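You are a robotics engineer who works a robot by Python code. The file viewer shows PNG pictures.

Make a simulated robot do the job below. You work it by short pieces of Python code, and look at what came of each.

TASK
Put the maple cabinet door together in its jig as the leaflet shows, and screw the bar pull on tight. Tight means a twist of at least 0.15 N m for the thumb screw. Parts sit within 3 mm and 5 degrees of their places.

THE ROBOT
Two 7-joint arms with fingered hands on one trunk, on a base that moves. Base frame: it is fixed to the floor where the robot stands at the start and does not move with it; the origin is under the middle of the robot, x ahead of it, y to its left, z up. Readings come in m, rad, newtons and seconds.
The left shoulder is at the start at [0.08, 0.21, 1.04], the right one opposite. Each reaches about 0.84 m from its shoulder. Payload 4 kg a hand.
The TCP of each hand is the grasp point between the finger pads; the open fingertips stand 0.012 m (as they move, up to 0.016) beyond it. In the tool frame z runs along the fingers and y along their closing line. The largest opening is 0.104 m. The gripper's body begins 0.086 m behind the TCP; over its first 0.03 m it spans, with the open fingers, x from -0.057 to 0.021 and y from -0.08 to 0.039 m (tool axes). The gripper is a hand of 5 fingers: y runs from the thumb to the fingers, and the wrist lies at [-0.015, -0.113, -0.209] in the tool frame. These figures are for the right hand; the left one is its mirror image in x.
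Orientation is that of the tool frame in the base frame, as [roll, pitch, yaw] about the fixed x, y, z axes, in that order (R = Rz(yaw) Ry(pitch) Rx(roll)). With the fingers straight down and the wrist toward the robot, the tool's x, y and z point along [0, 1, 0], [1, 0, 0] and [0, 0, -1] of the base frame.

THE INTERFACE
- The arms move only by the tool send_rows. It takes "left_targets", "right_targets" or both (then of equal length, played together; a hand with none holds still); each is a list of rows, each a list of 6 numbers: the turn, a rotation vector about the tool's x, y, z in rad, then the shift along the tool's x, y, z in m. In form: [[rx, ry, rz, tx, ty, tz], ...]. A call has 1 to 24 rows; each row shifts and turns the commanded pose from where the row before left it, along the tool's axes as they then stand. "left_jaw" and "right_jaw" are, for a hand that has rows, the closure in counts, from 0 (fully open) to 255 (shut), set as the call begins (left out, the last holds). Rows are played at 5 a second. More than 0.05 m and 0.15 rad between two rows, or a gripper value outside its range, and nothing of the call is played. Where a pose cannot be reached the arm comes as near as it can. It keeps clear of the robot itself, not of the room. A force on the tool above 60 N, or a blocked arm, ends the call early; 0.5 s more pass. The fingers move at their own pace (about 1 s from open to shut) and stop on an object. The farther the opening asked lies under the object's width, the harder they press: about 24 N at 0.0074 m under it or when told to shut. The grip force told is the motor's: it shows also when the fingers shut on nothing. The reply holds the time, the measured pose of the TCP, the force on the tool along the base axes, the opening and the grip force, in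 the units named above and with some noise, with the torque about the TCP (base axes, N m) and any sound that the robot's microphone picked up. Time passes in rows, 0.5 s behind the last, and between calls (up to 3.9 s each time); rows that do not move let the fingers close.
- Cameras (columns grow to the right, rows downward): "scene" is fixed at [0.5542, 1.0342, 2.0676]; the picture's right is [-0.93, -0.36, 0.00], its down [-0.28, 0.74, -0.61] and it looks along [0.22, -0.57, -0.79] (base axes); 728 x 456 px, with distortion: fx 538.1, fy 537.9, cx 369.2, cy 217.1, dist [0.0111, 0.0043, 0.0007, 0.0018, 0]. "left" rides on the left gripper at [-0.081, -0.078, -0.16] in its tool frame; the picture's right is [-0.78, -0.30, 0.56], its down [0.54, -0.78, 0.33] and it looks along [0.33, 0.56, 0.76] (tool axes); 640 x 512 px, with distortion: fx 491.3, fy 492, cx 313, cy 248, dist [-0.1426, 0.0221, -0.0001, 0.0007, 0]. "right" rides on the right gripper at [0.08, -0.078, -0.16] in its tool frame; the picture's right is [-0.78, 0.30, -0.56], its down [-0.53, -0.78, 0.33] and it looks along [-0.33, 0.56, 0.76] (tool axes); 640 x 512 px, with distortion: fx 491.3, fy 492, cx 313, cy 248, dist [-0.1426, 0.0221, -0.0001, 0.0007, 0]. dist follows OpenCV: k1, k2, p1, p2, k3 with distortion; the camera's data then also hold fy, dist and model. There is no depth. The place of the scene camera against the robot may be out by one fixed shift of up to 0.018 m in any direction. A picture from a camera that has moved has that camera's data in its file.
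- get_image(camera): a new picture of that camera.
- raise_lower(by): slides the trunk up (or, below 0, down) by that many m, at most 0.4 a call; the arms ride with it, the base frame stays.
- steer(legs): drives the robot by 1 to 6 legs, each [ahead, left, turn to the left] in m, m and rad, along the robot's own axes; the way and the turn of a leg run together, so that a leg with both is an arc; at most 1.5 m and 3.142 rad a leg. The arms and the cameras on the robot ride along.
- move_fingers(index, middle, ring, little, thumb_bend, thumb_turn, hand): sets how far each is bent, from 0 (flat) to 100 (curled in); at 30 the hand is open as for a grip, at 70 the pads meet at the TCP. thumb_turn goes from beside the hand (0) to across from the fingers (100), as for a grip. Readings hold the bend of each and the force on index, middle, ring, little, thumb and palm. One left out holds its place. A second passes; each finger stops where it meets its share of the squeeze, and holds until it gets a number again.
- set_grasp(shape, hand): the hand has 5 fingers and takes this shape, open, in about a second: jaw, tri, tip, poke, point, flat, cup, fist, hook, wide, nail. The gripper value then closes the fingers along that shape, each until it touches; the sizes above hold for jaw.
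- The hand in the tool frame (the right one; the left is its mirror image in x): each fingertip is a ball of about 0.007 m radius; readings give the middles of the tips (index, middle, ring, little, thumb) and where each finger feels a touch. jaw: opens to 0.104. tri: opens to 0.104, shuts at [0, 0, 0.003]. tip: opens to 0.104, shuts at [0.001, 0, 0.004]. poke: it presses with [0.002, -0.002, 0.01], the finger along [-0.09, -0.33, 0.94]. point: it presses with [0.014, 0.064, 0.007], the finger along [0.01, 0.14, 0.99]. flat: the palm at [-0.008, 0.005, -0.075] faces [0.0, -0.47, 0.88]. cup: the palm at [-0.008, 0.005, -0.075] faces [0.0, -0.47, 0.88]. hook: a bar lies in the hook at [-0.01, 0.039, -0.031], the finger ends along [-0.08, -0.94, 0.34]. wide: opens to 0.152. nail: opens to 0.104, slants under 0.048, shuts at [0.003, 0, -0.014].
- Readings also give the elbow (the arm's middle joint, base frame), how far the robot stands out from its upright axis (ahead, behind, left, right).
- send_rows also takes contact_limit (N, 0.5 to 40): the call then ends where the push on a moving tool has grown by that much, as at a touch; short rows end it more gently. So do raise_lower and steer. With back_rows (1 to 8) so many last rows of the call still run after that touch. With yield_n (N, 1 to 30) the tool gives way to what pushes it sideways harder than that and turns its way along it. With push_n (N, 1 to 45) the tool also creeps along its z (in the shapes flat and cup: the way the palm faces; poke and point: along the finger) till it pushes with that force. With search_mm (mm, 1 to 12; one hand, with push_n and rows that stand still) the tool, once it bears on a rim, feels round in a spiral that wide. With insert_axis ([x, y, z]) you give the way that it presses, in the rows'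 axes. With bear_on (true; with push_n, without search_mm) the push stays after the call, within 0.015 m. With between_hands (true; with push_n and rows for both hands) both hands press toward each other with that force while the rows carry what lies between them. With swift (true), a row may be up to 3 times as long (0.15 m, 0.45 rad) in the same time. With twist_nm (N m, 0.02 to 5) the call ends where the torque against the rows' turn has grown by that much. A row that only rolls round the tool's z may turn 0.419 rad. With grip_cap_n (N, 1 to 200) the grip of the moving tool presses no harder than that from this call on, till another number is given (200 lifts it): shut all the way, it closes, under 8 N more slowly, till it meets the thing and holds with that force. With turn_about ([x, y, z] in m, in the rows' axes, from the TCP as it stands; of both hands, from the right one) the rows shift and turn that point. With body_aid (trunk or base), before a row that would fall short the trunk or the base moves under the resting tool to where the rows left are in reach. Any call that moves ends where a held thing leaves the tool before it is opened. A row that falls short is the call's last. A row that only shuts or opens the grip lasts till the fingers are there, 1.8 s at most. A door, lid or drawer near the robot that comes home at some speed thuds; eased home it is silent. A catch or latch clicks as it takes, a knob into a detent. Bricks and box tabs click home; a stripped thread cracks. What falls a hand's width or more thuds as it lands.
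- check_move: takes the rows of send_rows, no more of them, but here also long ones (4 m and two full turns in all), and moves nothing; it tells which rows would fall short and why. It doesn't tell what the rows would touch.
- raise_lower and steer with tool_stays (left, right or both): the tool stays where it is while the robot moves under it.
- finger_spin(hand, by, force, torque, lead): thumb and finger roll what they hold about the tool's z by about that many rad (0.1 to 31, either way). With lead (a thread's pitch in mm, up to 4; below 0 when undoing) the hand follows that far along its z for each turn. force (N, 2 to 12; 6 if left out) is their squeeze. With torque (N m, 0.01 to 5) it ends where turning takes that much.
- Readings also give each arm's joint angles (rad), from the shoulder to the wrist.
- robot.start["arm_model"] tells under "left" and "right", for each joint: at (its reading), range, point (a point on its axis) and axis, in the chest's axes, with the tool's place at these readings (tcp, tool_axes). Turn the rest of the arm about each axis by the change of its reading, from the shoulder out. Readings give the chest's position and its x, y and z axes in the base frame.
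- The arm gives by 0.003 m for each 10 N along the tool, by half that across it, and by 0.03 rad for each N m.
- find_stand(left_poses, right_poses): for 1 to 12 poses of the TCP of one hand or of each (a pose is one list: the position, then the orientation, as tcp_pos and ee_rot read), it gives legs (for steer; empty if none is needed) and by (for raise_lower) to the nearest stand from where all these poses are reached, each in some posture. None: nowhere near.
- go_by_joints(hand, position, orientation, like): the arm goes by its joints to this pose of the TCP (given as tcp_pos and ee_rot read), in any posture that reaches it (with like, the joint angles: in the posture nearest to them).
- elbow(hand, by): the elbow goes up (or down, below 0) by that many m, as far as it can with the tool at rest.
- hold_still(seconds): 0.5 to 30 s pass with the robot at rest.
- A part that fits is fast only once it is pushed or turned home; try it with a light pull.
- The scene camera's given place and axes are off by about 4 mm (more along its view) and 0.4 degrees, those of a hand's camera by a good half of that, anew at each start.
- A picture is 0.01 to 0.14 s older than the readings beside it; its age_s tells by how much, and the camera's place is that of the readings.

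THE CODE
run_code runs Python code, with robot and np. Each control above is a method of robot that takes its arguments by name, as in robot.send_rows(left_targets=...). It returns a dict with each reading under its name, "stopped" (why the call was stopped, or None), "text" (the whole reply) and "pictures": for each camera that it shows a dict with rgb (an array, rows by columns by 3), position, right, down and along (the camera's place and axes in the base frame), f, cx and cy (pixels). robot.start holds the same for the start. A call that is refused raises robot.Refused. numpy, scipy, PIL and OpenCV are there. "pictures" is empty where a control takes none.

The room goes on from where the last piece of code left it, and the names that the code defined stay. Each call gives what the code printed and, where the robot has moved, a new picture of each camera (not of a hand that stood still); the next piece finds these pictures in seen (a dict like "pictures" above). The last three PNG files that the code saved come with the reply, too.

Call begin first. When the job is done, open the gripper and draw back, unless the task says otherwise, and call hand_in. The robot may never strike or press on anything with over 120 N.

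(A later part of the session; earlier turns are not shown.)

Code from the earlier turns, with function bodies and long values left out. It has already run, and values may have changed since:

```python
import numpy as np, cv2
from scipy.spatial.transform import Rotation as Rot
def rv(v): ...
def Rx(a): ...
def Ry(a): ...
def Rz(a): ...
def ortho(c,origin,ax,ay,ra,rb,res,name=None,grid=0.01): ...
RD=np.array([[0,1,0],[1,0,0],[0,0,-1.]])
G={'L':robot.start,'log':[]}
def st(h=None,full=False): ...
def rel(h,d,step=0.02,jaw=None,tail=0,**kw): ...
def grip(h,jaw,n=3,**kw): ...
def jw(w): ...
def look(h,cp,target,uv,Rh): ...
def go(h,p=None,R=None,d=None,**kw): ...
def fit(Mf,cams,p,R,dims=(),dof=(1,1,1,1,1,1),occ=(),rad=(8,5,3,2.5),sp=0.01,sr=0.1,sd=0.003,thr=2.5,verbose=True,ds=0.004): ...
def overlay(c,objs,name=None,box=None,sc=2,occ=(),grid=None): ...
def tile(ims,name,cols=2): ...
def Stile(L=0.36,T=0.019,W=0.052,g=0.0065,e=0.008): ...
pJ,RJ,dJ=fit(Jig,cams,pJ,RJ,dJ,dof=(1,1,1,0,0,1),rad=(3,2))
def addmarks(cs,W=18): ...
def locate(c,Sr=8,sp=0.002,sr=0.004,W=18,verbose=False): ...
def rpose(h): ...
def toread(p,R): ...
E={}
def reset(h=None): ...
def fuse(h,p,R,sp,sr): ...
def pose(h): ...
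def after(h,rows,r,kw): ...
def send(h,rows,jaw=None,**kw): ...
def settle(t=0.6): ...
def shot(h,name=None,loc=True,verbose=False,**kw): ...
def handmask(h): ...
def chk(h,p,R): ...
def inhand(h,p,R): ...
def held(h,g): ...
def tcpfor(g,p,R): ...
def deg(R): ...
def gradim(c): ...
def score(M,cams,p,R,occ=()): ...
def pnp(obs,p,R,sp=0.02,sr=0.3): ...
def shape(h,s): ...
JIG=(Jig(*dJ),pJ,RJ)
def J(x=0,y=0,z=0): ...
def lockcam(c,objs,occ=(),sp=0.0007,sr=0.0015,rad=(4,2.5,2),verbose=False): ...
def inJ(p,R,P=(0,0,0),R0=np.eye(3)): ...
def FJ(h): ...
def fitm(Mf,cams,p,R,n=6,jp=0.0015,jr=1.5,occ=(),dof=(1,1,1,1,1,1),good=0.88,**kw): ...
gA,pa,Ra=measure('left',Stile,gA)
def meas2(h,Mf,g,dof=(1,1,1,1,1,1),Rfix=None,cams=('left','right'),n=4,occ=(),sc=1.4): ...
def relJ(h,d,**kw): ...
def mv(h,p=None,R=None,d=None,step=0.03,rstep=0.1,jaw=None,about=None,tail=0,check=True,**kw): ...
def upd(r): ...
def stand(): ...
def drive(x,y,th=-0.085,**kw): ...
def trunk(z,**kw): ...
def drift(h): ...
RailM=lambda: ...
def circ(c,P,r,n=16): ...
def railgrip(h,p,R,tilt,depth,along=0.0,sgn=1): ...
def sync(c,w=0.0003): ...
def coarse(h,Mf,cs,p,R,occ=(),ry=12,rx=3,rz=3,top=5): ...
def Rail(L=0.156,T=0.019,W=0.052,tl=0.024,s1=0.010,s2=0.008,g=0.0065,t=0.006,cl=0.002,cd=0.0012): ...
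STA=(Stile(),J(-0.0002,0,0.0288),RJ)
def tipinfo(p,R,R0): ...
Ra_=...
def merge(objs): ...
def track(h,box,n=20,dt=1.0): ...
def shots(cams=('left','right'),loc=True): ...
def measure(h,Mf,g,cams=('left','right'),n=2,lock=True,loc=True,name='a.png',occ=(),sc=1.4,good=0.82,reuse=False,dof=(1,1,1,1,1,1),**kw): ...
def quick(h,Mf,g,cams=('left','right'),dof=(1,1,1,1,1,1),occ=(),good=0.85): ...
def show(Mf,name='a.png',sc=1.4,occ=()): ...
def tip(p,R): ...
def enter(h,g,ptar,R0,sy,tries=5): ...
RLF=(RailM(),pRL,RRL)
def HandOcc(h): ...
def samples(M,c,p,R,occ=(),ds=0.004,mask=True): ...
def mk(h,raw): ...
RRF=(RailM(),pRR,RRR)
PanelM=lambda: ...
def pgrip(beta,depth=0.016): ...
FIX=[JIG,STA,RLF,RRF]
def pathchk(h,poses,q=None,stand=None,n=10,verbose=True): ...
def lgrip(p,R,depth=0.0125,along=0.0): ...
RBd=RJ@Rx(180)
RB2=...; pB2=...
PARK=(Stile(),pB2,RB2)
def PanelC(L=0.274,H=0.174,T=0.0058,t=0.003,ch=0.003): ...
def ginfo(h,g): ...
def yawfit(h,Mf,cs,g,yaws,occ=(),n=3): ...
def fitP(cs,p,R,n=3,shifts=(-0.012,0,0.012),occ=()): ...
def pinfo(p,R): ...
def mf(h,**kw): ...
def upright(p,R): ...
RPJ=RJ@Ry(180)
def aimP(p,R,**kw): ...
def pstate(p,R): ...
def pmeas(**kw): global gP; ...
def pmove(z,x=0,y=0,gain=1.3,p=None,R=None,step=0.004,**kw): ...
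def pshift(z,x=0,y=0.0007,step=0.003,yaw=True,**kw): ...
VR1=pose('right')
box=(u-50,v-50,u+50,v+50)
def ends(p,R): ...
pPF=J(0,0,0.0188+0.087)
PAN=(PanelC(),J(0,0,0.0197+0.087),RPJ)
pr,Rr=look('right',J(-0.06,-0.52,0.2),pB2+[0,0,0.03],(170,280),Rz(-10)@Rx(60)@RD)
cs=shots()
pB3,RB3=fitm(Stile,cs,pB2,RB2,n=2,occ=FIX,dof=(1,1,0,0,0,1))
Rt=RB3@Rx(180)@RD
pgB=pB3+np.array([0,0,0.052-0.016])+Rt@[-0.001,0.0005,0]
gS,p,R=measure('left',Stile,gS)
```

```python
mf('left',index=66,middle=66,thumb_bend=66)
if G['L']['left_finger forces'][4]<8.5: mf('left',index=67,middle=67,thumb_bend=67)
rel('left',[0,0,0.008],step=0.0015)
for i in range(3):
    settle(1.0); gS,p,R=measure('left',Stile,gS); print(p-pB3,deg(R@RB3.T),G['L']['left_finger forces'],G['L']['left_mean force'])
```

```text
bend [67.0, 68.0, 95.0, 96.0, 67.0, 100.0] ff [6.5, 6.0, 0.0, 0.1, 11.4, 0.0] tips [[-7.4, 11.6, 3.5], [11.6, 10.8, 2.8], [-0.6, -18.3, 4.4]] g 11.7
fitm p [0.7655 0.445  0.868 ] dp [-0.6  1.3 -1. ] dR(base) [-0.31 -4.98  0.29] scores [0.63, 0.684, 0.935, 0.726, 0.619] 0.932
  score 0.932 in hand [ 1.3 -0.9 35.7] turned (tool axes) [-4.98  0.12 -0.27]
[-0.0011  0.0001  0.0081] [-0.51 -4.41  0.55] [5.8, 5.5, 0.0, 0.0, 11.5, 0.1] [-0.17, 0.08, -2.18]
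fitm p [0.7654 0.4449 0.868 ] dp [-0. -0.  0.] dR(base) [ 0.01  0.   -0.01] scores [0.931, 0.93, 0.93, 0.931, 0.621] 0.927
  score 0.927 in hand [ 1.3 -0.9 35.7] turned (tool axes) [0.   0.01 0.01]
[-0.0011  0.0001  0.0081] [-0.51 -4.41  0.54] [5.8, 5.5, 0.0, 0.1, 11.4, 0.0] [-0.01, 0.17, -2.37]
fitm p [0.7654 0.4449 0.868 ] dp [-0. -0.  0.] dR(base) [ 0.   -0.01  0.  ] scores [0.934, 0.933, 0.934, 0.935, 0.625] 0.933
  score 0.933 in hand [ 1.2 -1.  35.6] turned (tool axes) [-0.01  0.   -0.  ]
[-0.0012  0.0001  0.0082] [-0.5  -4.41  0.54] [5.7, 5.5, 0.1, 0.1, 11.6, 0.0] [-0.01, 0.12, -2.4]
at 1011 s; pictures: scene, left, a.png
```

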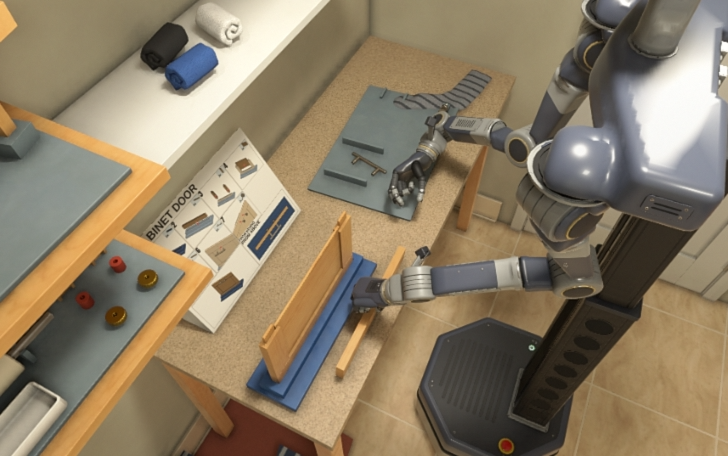

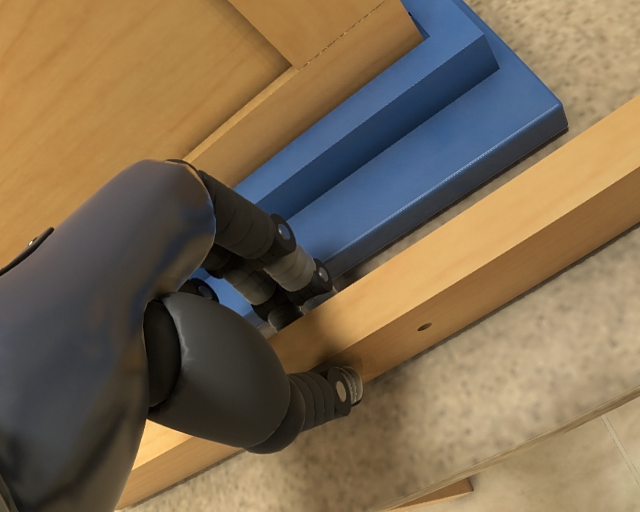

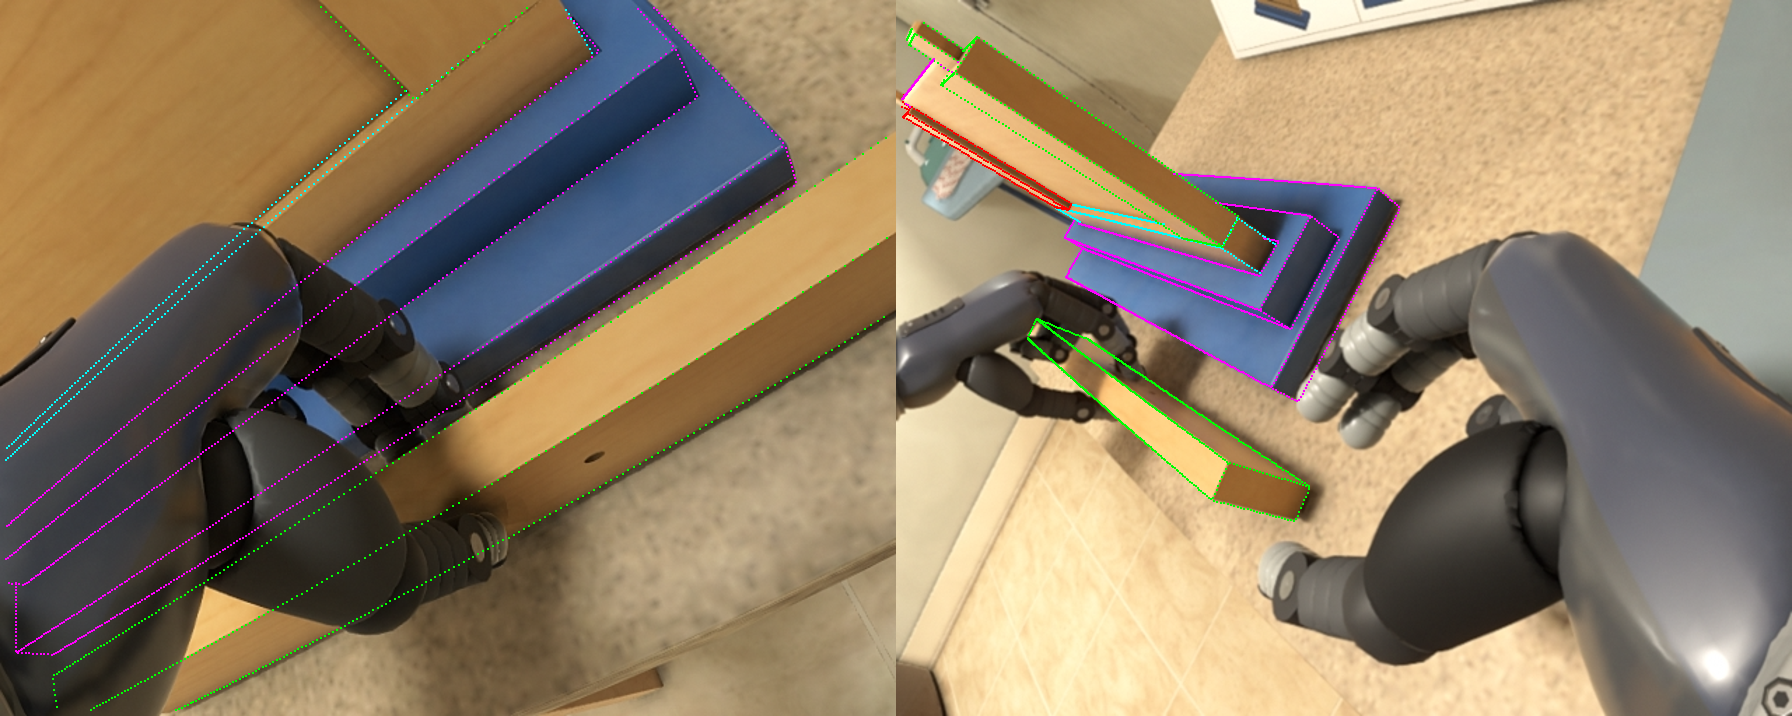

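```python
def aimS(p,R=None,**kw):
    pt,Rt=tcpfor(gS,np.array(p,float),RBd if R is None else R); return go('left',pt,Rt,**kw)
aimS(J(-0.112,-0.07,0.05),step=0.01,rstep=0.02); aimS(J(-0.112,-0.03,0.245),step=0.015); st('left',True)
pr,Rr=look('right',J(0.03,-0.42,0.32),J(-0.10,-0.03,0.27),(150,230),Rz(-10)@Rx(70)@RD); print(inJ(pr,Rr)[0],chk('right',pr,Rr))
go('right',(0.80,0.17,1.10)); go('right',pr,Rr)
gS,p,R=measure('left',Stile,gS,lock=False); c=G['cs'][1]
ortho(c,p+R@[0.0095,0,0],R[:,1],-R[:,2],(-0.08,0.08),(0,0.052),0.0002,'b.png',grid=None)
```

```text
left p [0.7738 0.495  1.1858] z [-0.077  0.005 -0.997] y [ 0.991 -0.105 -0.077] F [-1.1, -0.7, -1.8] T [0.0, -0.01, -0.01] open 0.0147 g 11.4 ff [5.8, 5.5, 0.0, 0.0, 11.3, 0.1]
   q [0.894, 0.241, -0.62, 2.234, 0.316, -1.857, -0.124] elbow [0.4938, 0.5138, 1.1639] bend [68.0, 68.0, 95.0, 96.0, 67.0, 100.0] 
   tips [[-0.0061, 0.0109, 0.0041], [0.0116, 0.0108, 0.0028], [0.0252, -0.0074, -0.0554], [0.0356, -0.0084, -0.0624], [-0.0006, -0.0183, 0.0044]] 
base [0.3757, 0.2588, -0.049] chest [0.3775, 0.2546, 1.4613] t 1018.5
[ -34.5 -259.7  225.7] every row is in reach
fitm p [0.7689 0.4976 1.1511] dp [-0.9  1.   0.6] dR(base) [0.64 0.55 0.42] scores [0.934, 0.935, 0.935, 0.859, 0.939] 0.934
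  score 0.934 in hand [ 2.2 -2.  35.1] turned (tool axes) [ 0.61  0.54 -0.47]
at 1023 s; pictures: scene, right, left, a.png, b.png
```

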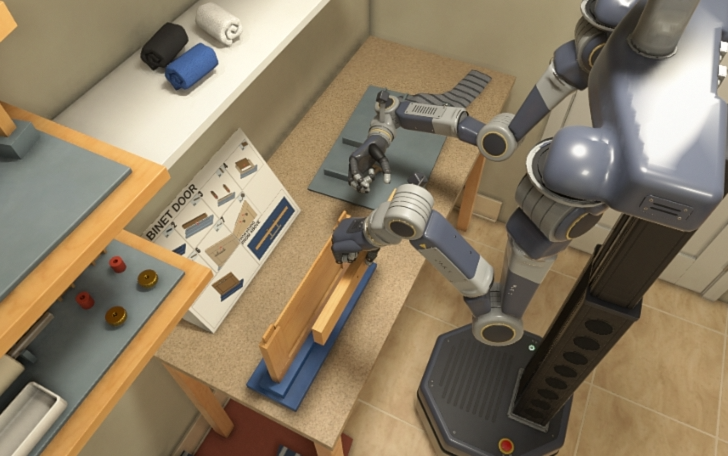

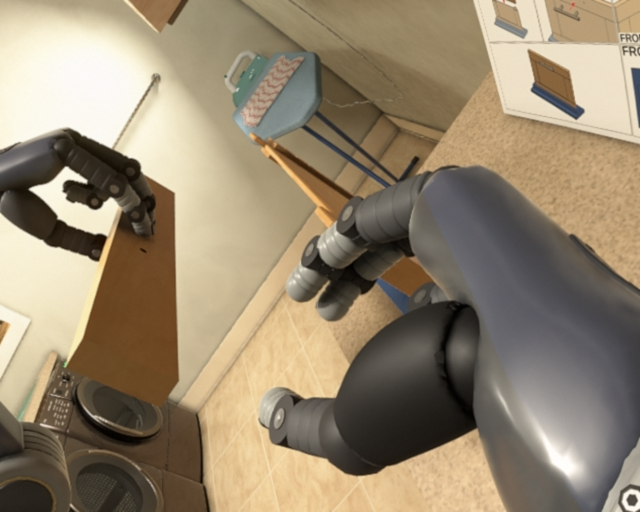

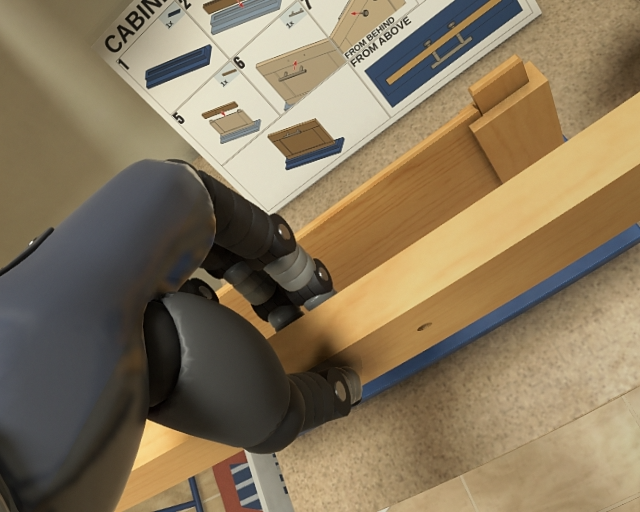

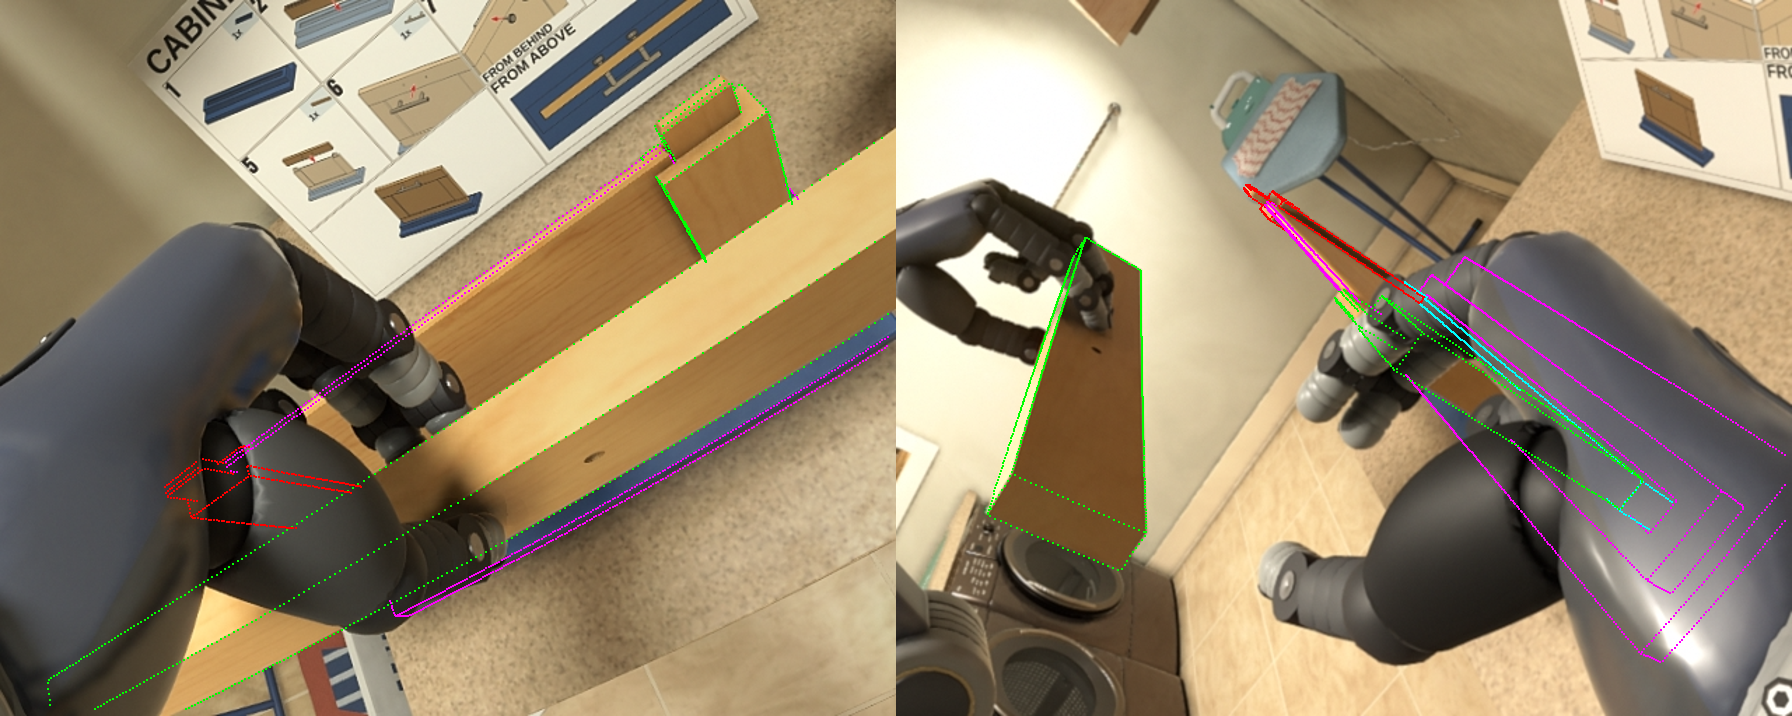

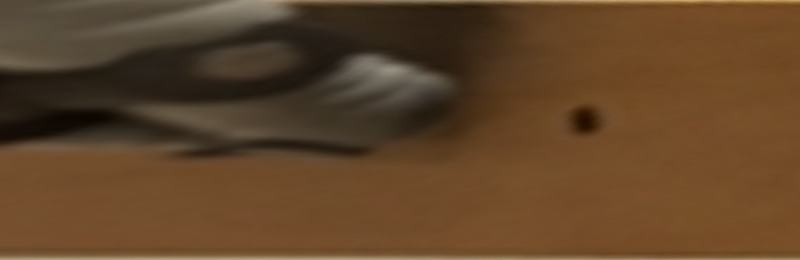

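```python
go('right',(0.80,0.19,1.13)); go('right',(0.755,0.24,1.14),VR1[1])
aimS(J(0,0,0.2086+0.02),step=0.01,rstep=0.02)
pr,Rr=look('right',J(-0.27,-0.27,0.30),J(0,-0.02,0.21),(140,200),Rz(30)@Ry(-50)@RD); print(inJ(pr,Rr)[0]); go('right',pr,Rr); VR2=(pr,Rr)
def sstate(p,R):
    a=inJ(p,R,(0,-0.155,0),Rx(180)); b=inJ(p,R,(0,0.155,0),Rx(180))
    print('  L',a[0],'R',b[0],'mid y %.1f'%((a[0][1]+b[0][1])/2),'rot',a[1],'score %.2f'%G['score'],'F',*FJ('left')); return a[0],b[0]
def smeas(**kw):
    global gS
    gS,p,R=measure('left',Stile,gS,lock='both',name=None,**kw); sstate(p,R); return p,R
p,R=smeas(); show(Stile)
```

```text
[ -89.9 -214.4  243.1]
fitm p [0.8817 0.5111 1.1356] dp [-2.9 -4.3  0.9] dR(base) [0.17 2.03 0.13] scores [0.964, 0.966, 0.977, 0.963, 0.856] 0.974
  score 0.974 in hand [-1.4 -4.1 34.5] turned (tool axes) [ 2.15 -0.08 -0.17]
  L [ -3.3 150.4 230.3] R [  -1.5 -159.6  230.1] mid y -4.6 rot [0.03 1.83 0.32] score 0.97 F [-0.1 -0.2 -2. ] [ 0.01 -0.01  0.01]
at 1035 s; pictures: scene, right, left, a.png
```

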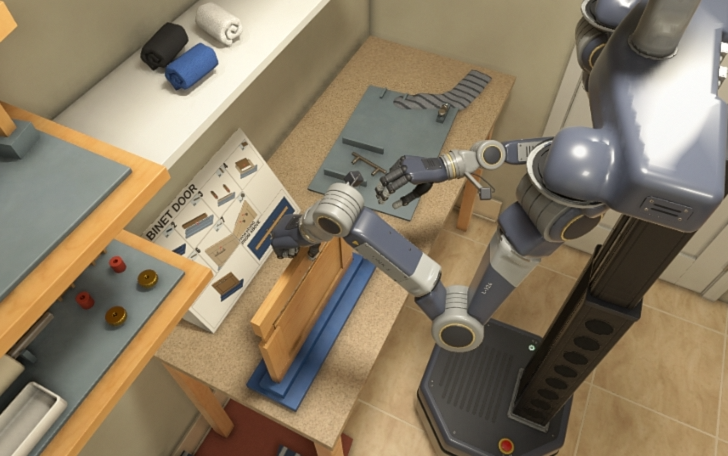

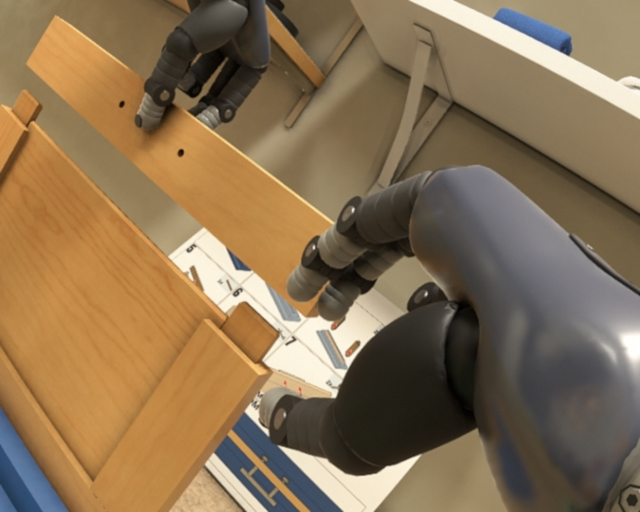

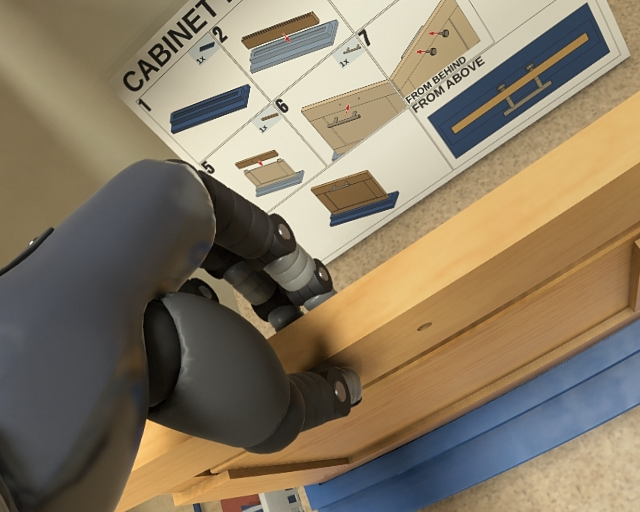

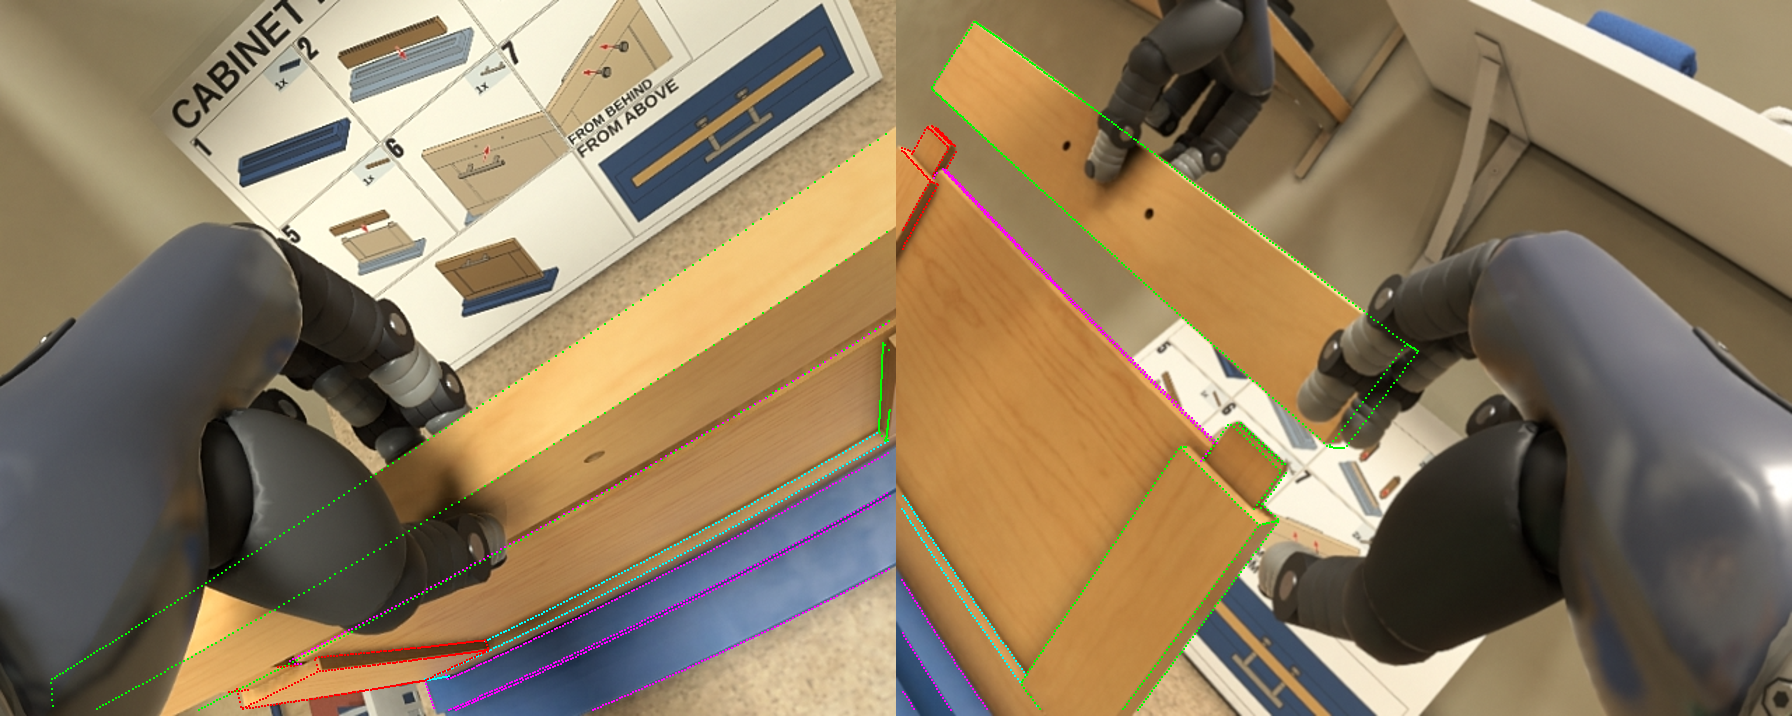

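```python
def smove(z,x=0,y=0.0004,step=0.003,**kw):
    pt,Rt=tcpfor(gS,J(x,y,z),RBd); r=mv('left',pt,Rt,step=step,rstep=0.01,**kw); settle(0.7); return r
smove(0.2086+0.007)
VR2=look('right',J(-0.28,-0.24,0.29),J(0,-0.17,0.225),(235,245),Rz(30)@Ry(-50)@RD); print(inJ(*VR2)[0])
VR3=look('right',J(-0.03,-0.45,0.27),J(0,-0.17,0.215),(190,250),Rz(-20)@Rx(70)@RD); print(inJ(*VR3)[0])
def twoviews(first=2):
    out=[]
    for i in ((2,3) if first==2 else (3,2)):
        v=VR2 if i==2 else VR3
        if np.linalg.norm(pose('right')[0]-v[0])>0.08: mv('right',J(-0.11,-0.29,0.22),rv(Rot.from_matrix(VR3[1]@VR2[1].T).as_rotvec()/2)@VR2[1])
        go('right',*v); cs=shots(); out.append(cs[1])
    return [cs[0]]+out
cs=twoviews(); p0,R0=held('left',gS)
for c in cs: lockcam(c,FIX,occ=[(Stile(),p0,R0)])
p,R=fitm(Stile,cs[1:],p0,R0,n=3,occ=FIX); sstate(p,R)
p,R=fitm(Stile,cs,p,R,n=2,occ=FIX); sstate(p,R); print(inhand('left',p,R)[0])
tile([overlay(c,[(Stile(),p,R)]+FIX,box=(0,0,400,440),sc=2.2) for c in cs[1:]],'a.png')
```

```text
[ -91.4 -239.3  233.4]
[ -21.4 -276.1  178.2]
fitm p [0.8853 0.5186 1.1223] dp [0.9 2.6 1.1] dR(base) [ 0.28  1.26 -0.3 ] scores [0.883, 0.937, 0.933, 0.891, 0.818, 0.806] 0.936
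  L [  1.7 158.2 217.4] R [  -0.8 -151.8  216.3] mid y 3.2 rot [ 0.2   1.84 -0.47] score 0.94 F [ 0.1  0.4 -2.1] [ 0.04 -0.06  0.05]
fitm p [0.8867 0.5185 1.1216] dp [ 1.4 -0.1 -0.6] dR(base) [-0.64 -3.87  0.37] scores [0.763, 0.843, 0.841, 0.838, 0.766] 0.84
  L [  2.1 158.3 216.1] R [   1.6 -151.7  216.3] mid y 3.3 rot [-0.05 -2.07 -0.09] score 0.84 F [ 0.1  0.4 -2.1] [ 0.04 -0.06  0.05]
[ 0.0014 -0.0021  0.034 ]
at 1045 s; pictures: scene, right, left, a.png
```

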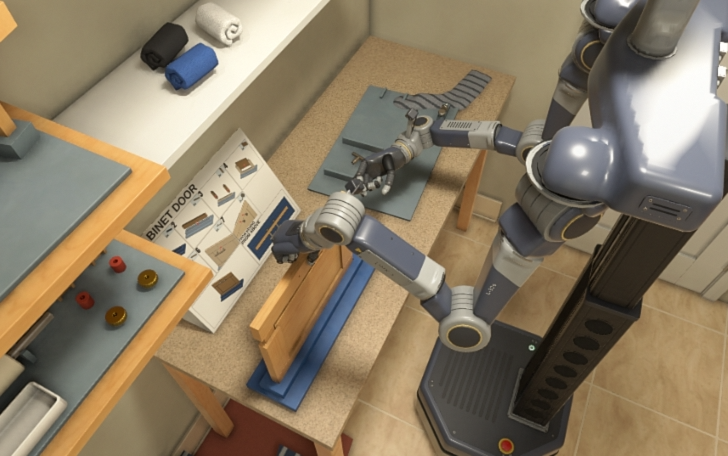

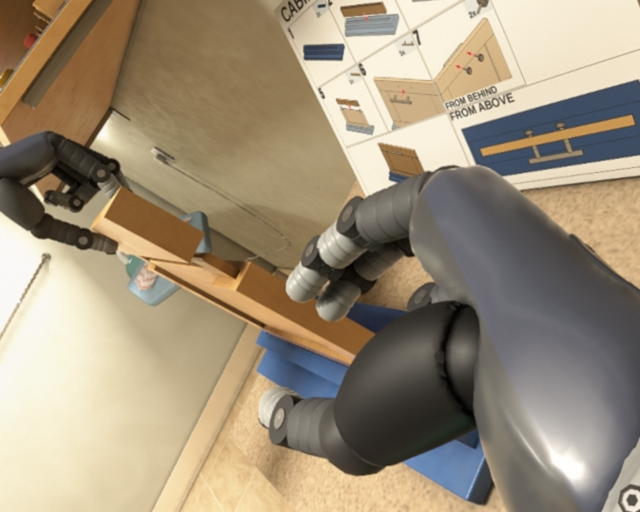

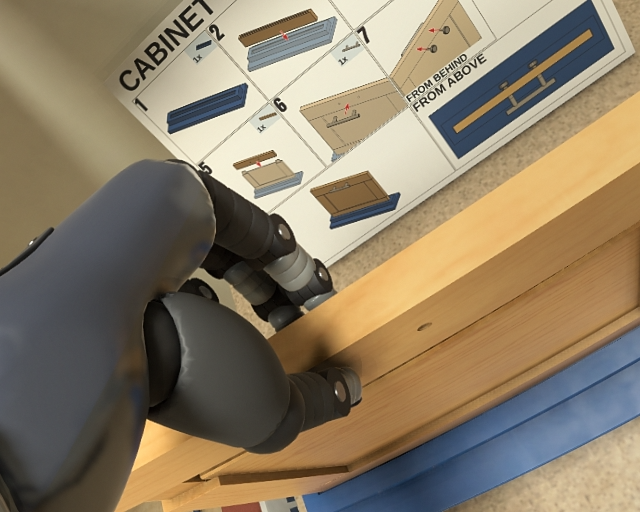

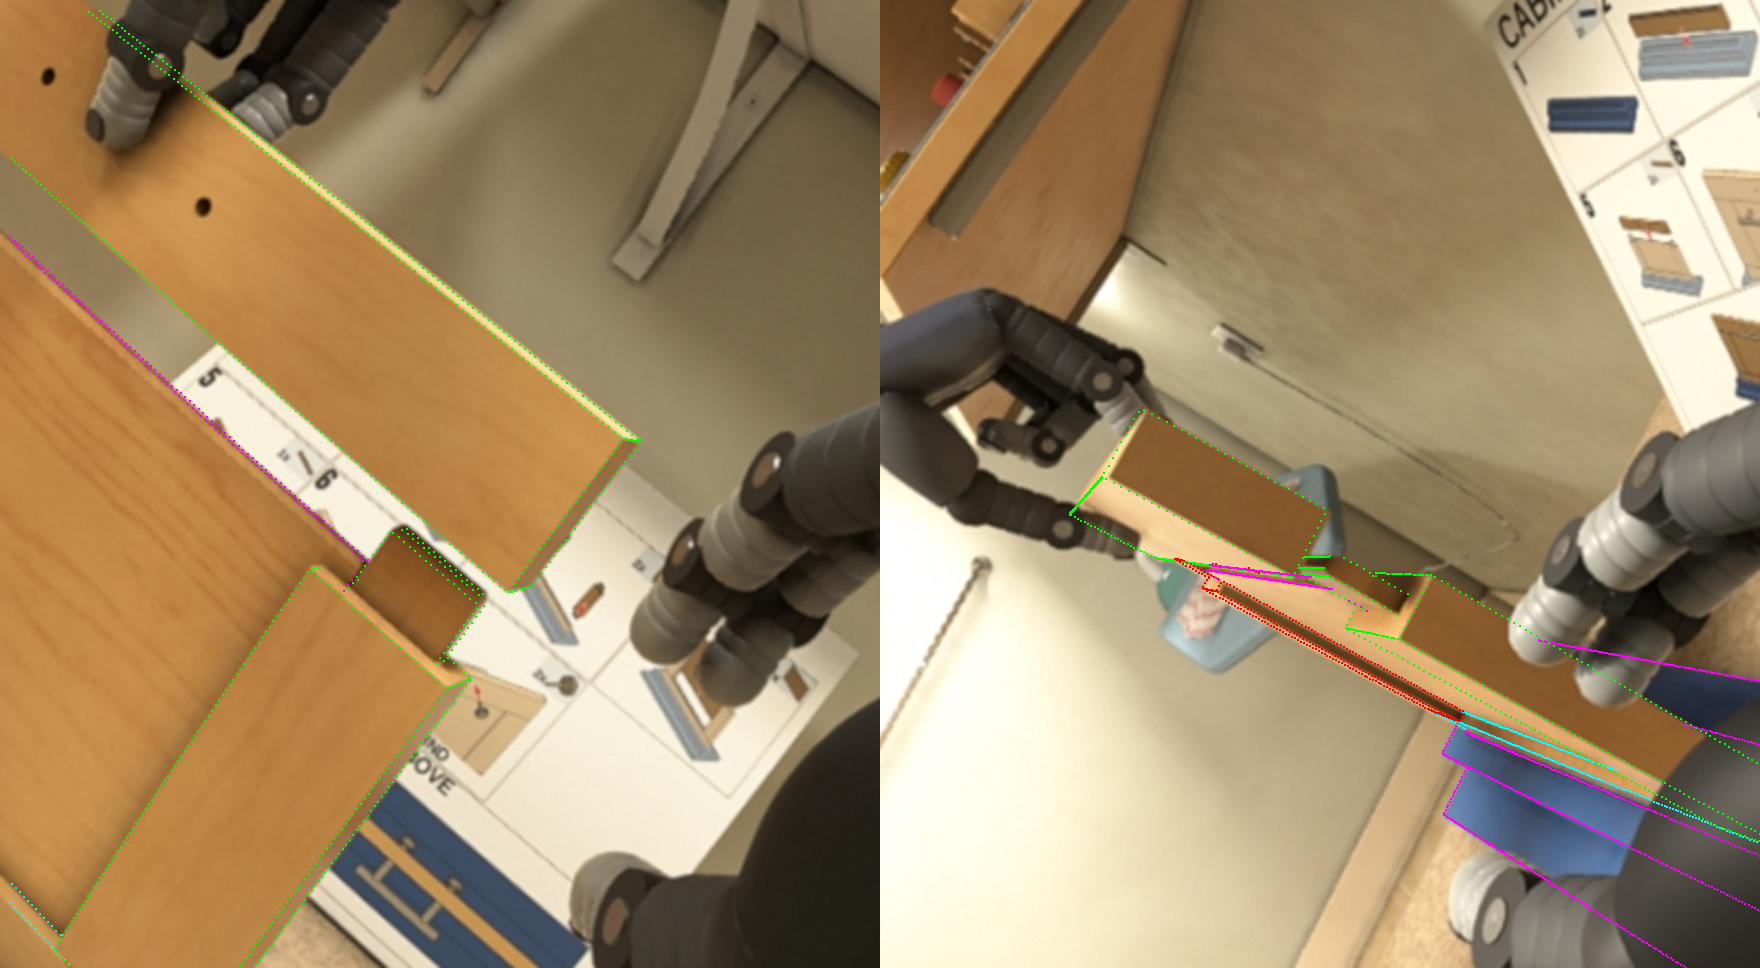

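```python
pa,Ra_=fitm(Stile,cs[1:],p,R,n=3,occ=FIX,rad=(4,2)); sstate(pa,Ra_)
c=cs[2]; box=(70,170,270,320)
tile([overlay(c,[(Stile(),pa,Ra_)]+FIX,box=box,sc=5),overlay(cs[0],[(Stile(),pa,Ra_)]+FIX,sc=1.5)],'a.png')
print(inhand('left',pa,Ra_)[0], cs[0]['located'], [ (k,(E[k]['p']-rpose(k)[0]).round(4)) for k in E], cs[0]['position']-cs[0]['raw'][0])
```

```text
Traceback (most recent call last):
  File "code160", line 1, in <module>
    pa,Ra_=fitm(Stile,cs[1:],p,R,n=3,occ=FIX,rad=(4,2)); sstate(pa,Ra_)
           ~~~~^^^^^^^^^^^^^^^^^^^^^^^^^^^^^^^^^^^^^^^^
  File "code42", line 7, in fitm
    try: pp,RR,_=fit(Mf,cams,b[0]+b[1]@z[:3],b[1]@rv(z[3:]),occ=occ,dof=dof,rad=rads[i] if i<3 else rads[(i//2)%2],verbose=False,ds=0.006,**kw)
                 ~~~^^^^^^^^^^^^^^^^^^^^^^^^^^^^^^^^^^^^^^^^^^^^^^^^^^^^^^^^^^^^^^^^^^^^^^^^^^^^^^^^^^^^^^^^^^^^^^^^^^^^^^^^^^^^^^^^^^^^^^^^^^^
TypeError: fit() got multiple values for keyword argument 'rad'
at 1045 s; pictures: none, as the robot has not moved
```

```python
pa,Ra_,_=fit(Stile,cs[1:],p,R,occ=FIX,rad=(3,2,2)); G['score']=score(Stile(),cs[1:],pa,Ra_,FIX); sstate(pa,Ra_)
c=cs[2]; box=(70,170,270,320)
tile([overlay(c,[(Stile(),pa,Ra_)]+FIX,box=box,sc=5),overlay(cs[0],[(Stile(),pa,Ra_)]+FIX,sc=1.5)],'a.png')
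print(inhand('left',pa,Ra_)[0], cs[0]['located'], [ (k,(E[k]['p']-rpose(k)[0]).round(4)) for k in E], cs[0]['position']-cs[0]['raw'][0])
```

```text
fit p [0.8864 0.5186 1.1216] dp [-0.3  0.1  0. ] drot(obj,deg) [ 0.04 -1.    0.01] dims [] res [(191, 0.25), (198, 0.45)]
  L [  1.8 158.3 216.2] R [   1.3 -151.7  216.2] mid y 3.3 rot [-0.01 -1.08 -0.1 ] score 0.89 F [ 0.1  0.4 -2.1] [ 0.04 -0.06  0.05]
[ 0.0014 -0.0025  0.034 ] (np.float64(0.0009879994160518365), np.float64(0.002360053656373779)) [('left', array([-0.0005,  0.0002,  0.0005])), ('right', array([0.0004, 0.0008, 0.0002]))] [ 0.0057  0.0049 -0.0092]
at 1045 s; pictures: a.png
```

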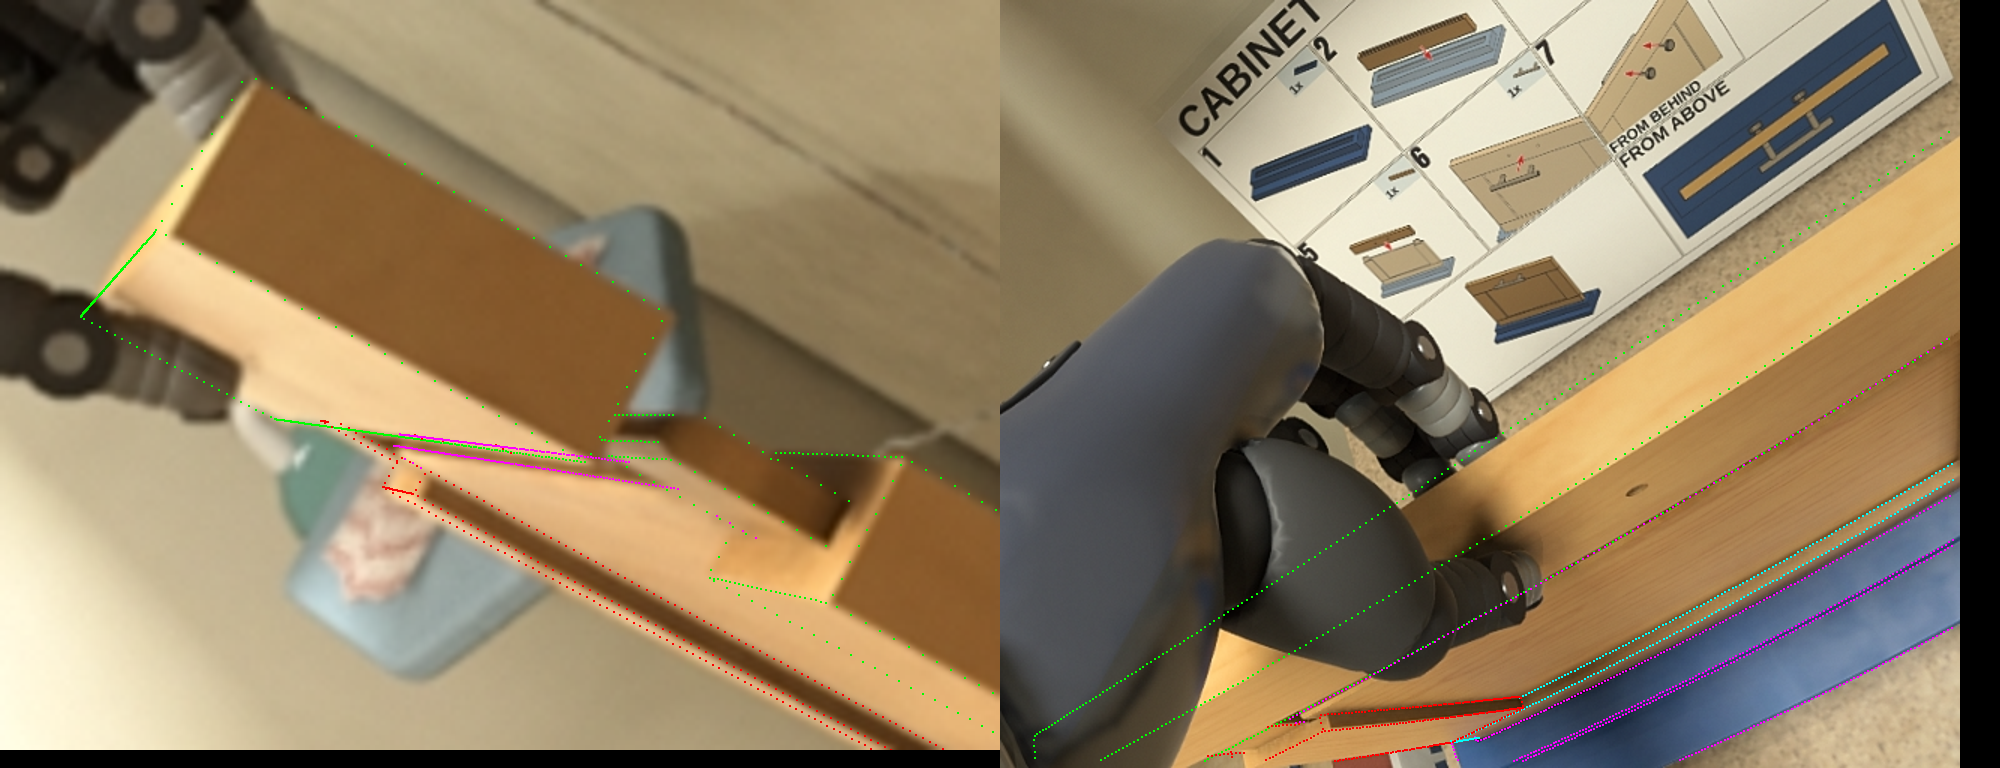

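```python
rel('left',RJ@np.array([-0.0015,-0.003,-0.004]),step=0.002); settle(0.8)
cs=twoviews(3); p0=J(0,0.0003,0.2115); R0=RBd
def lockv(cs,p0,R0):
    for c in cs: lockcam(c,FIX,occ=[(Stile(),p0,R0)],rad=(3,2,2))
lockv(cs[1:],p0,R0)
p,R,_=fit(Stile,cs[1:],p0,R0,occ=FIX,rad=(3,2,2),sr=0.01); G['score']=score(Stile(),cs[1:],p,R,FIX); sstate(p,R)
tile([overlay(cs[1],[(Stile(),p,R)]+FIX,box=(70,170,270,320),sc=5),overlay(cs[2],[(Stile(),p,R)]+FIX,box=(110,170,310,320),sc=5)],'a.png')
```

```text
fit p [0.8839 0.5166 1.1171] dp [-0.7  0.9  0.2] drot(obj,deg) [0.   1.76 0.05] dims [] res [(185, 0.53), (189, 0.28)]
  L [ -0.6 156.1 211.7] R [  -0.9 -153.9  211.7] mid y 1.1 rot [ 0.   -1.76 -0.05] score 0.87 F [-0.   0.1 -2.3] [ 0.   -0.01  0.04]
at 1053 s; pictures: scene, right, left, a.png
```

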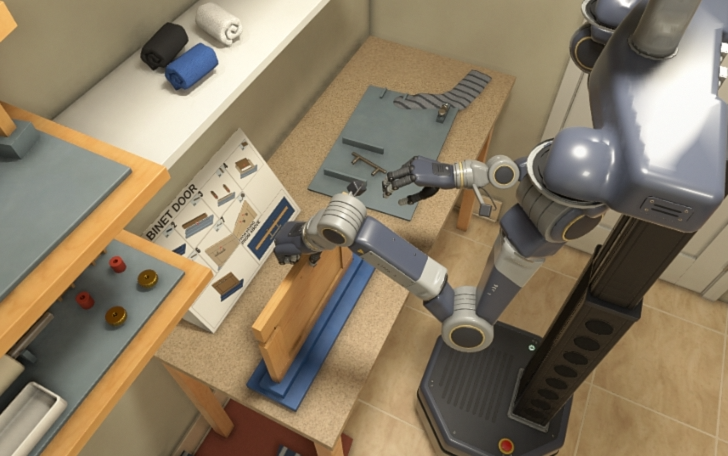

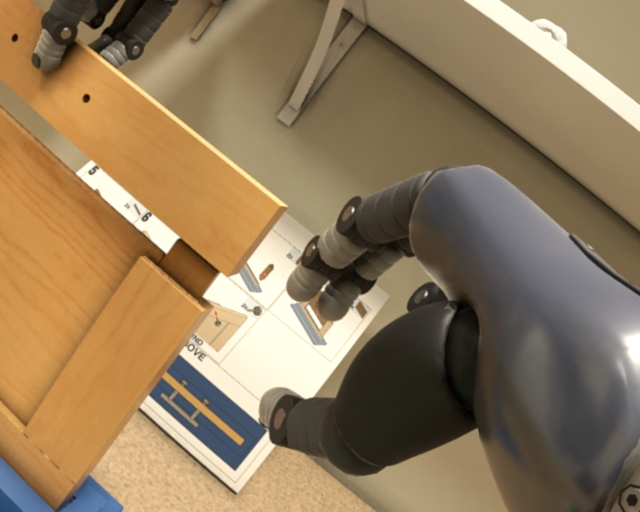

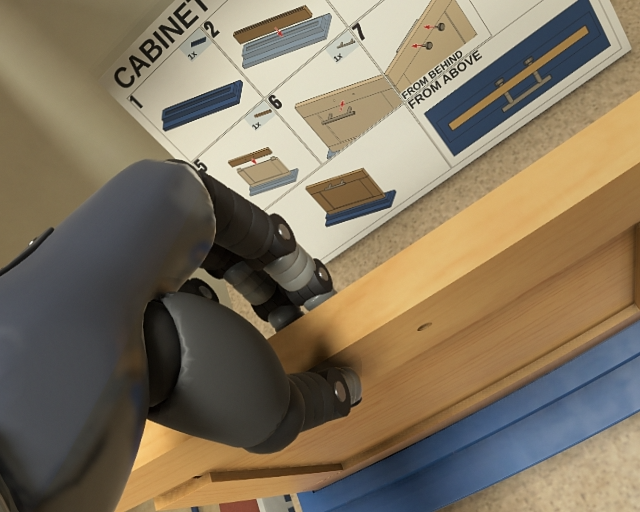

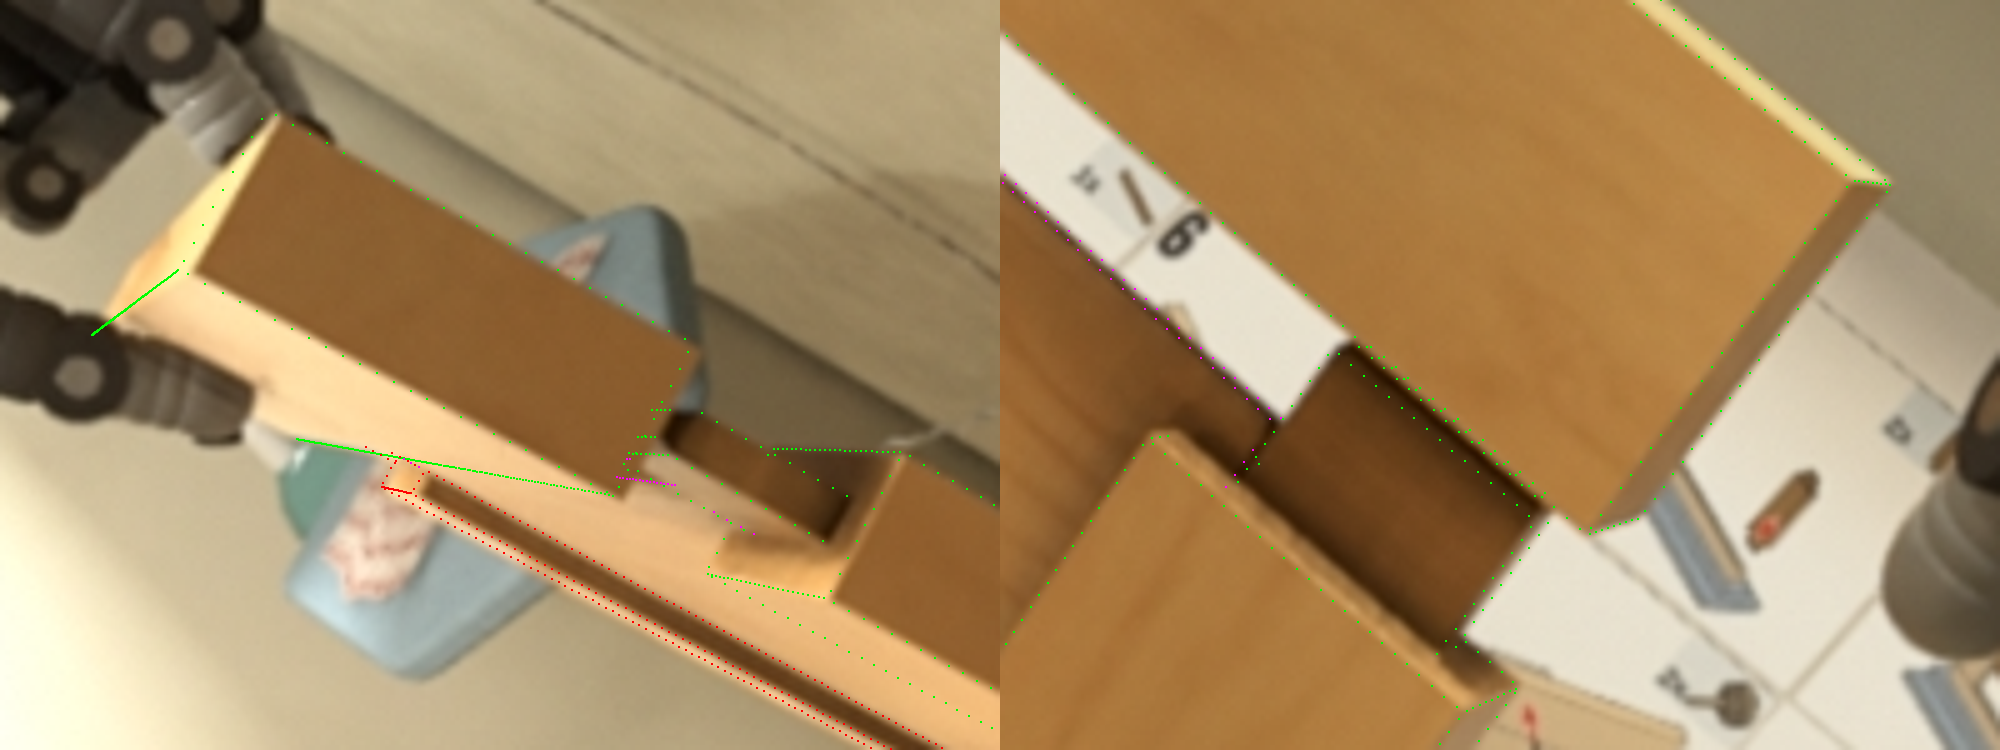

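```python
rel('left',RJ@np.array([0.0007,-0.0003,0]),step=0.002); settle(0.6)
SP=[p+RJ@[0.0007,-0.0003,0],R]
def sview(dz=0,dof=(0,1,1,1,0,0)):
    c=shots(('right',))[0]; p0,R0=SP; p0=p0+[0,0,dz]; lockcam(c,FIX,occ=[(Stile(),p0,R0)],rad=(3,2,2)); best=None
    for a in(0,-1.2,1.2):
        p,R,_=fit(Stile,[c],p0,RJ@Rx(a)@RJ.T@R0,occ=FIX,rad=(6,3,2),dof=dof,verbose=False); s=score(Stile(),[c],p,R,FIX)
        if best is None or s>best[0]: best=(s,p,R)
    G['score'],p,R=best; SP[:]=p,R; G['cs']=[c]; G['fit']=(p,R); return sstate(p,R)
a,b=sview()
for i in range(5):
    r=rel('left',[0,0,-0.002],step=0.0007,contact_limit=3); settle(0.5); a,b=sview(-0.002)
    if abs(a[2]-b[2])>3 or r['stopped']: break
show(Stile)
```

```text
L [ -0.  155.6 211.5] R [  -0.1 -154.4  211.6] mid y 0.6 rot [-0.03 -1.76 -0.01] score 0.93 F [ 0.4  0.2 -1.9] [-0.02  0.01  0.02]
  L [  0.1 155.3 210.3] R [  -0.2 -154.7  210.2] mid y 0.3 rot [ 0.02 -1.76 -0.05] score 0.93 F [ 0.2 -0.2 -2.1] [ 0.   -0.01  0.02]
  L [  0.1 154.7 209.5] R [  -0.2 -155.3  204.9] mid y -0.3 rot [ 0.85 -1.76 -0.07] score 0.93 F [ 0.2  0.  -2. ] [ 0.02 -0.06  0.  ]
at 1057 s; pictures: scene, left, a.png
```

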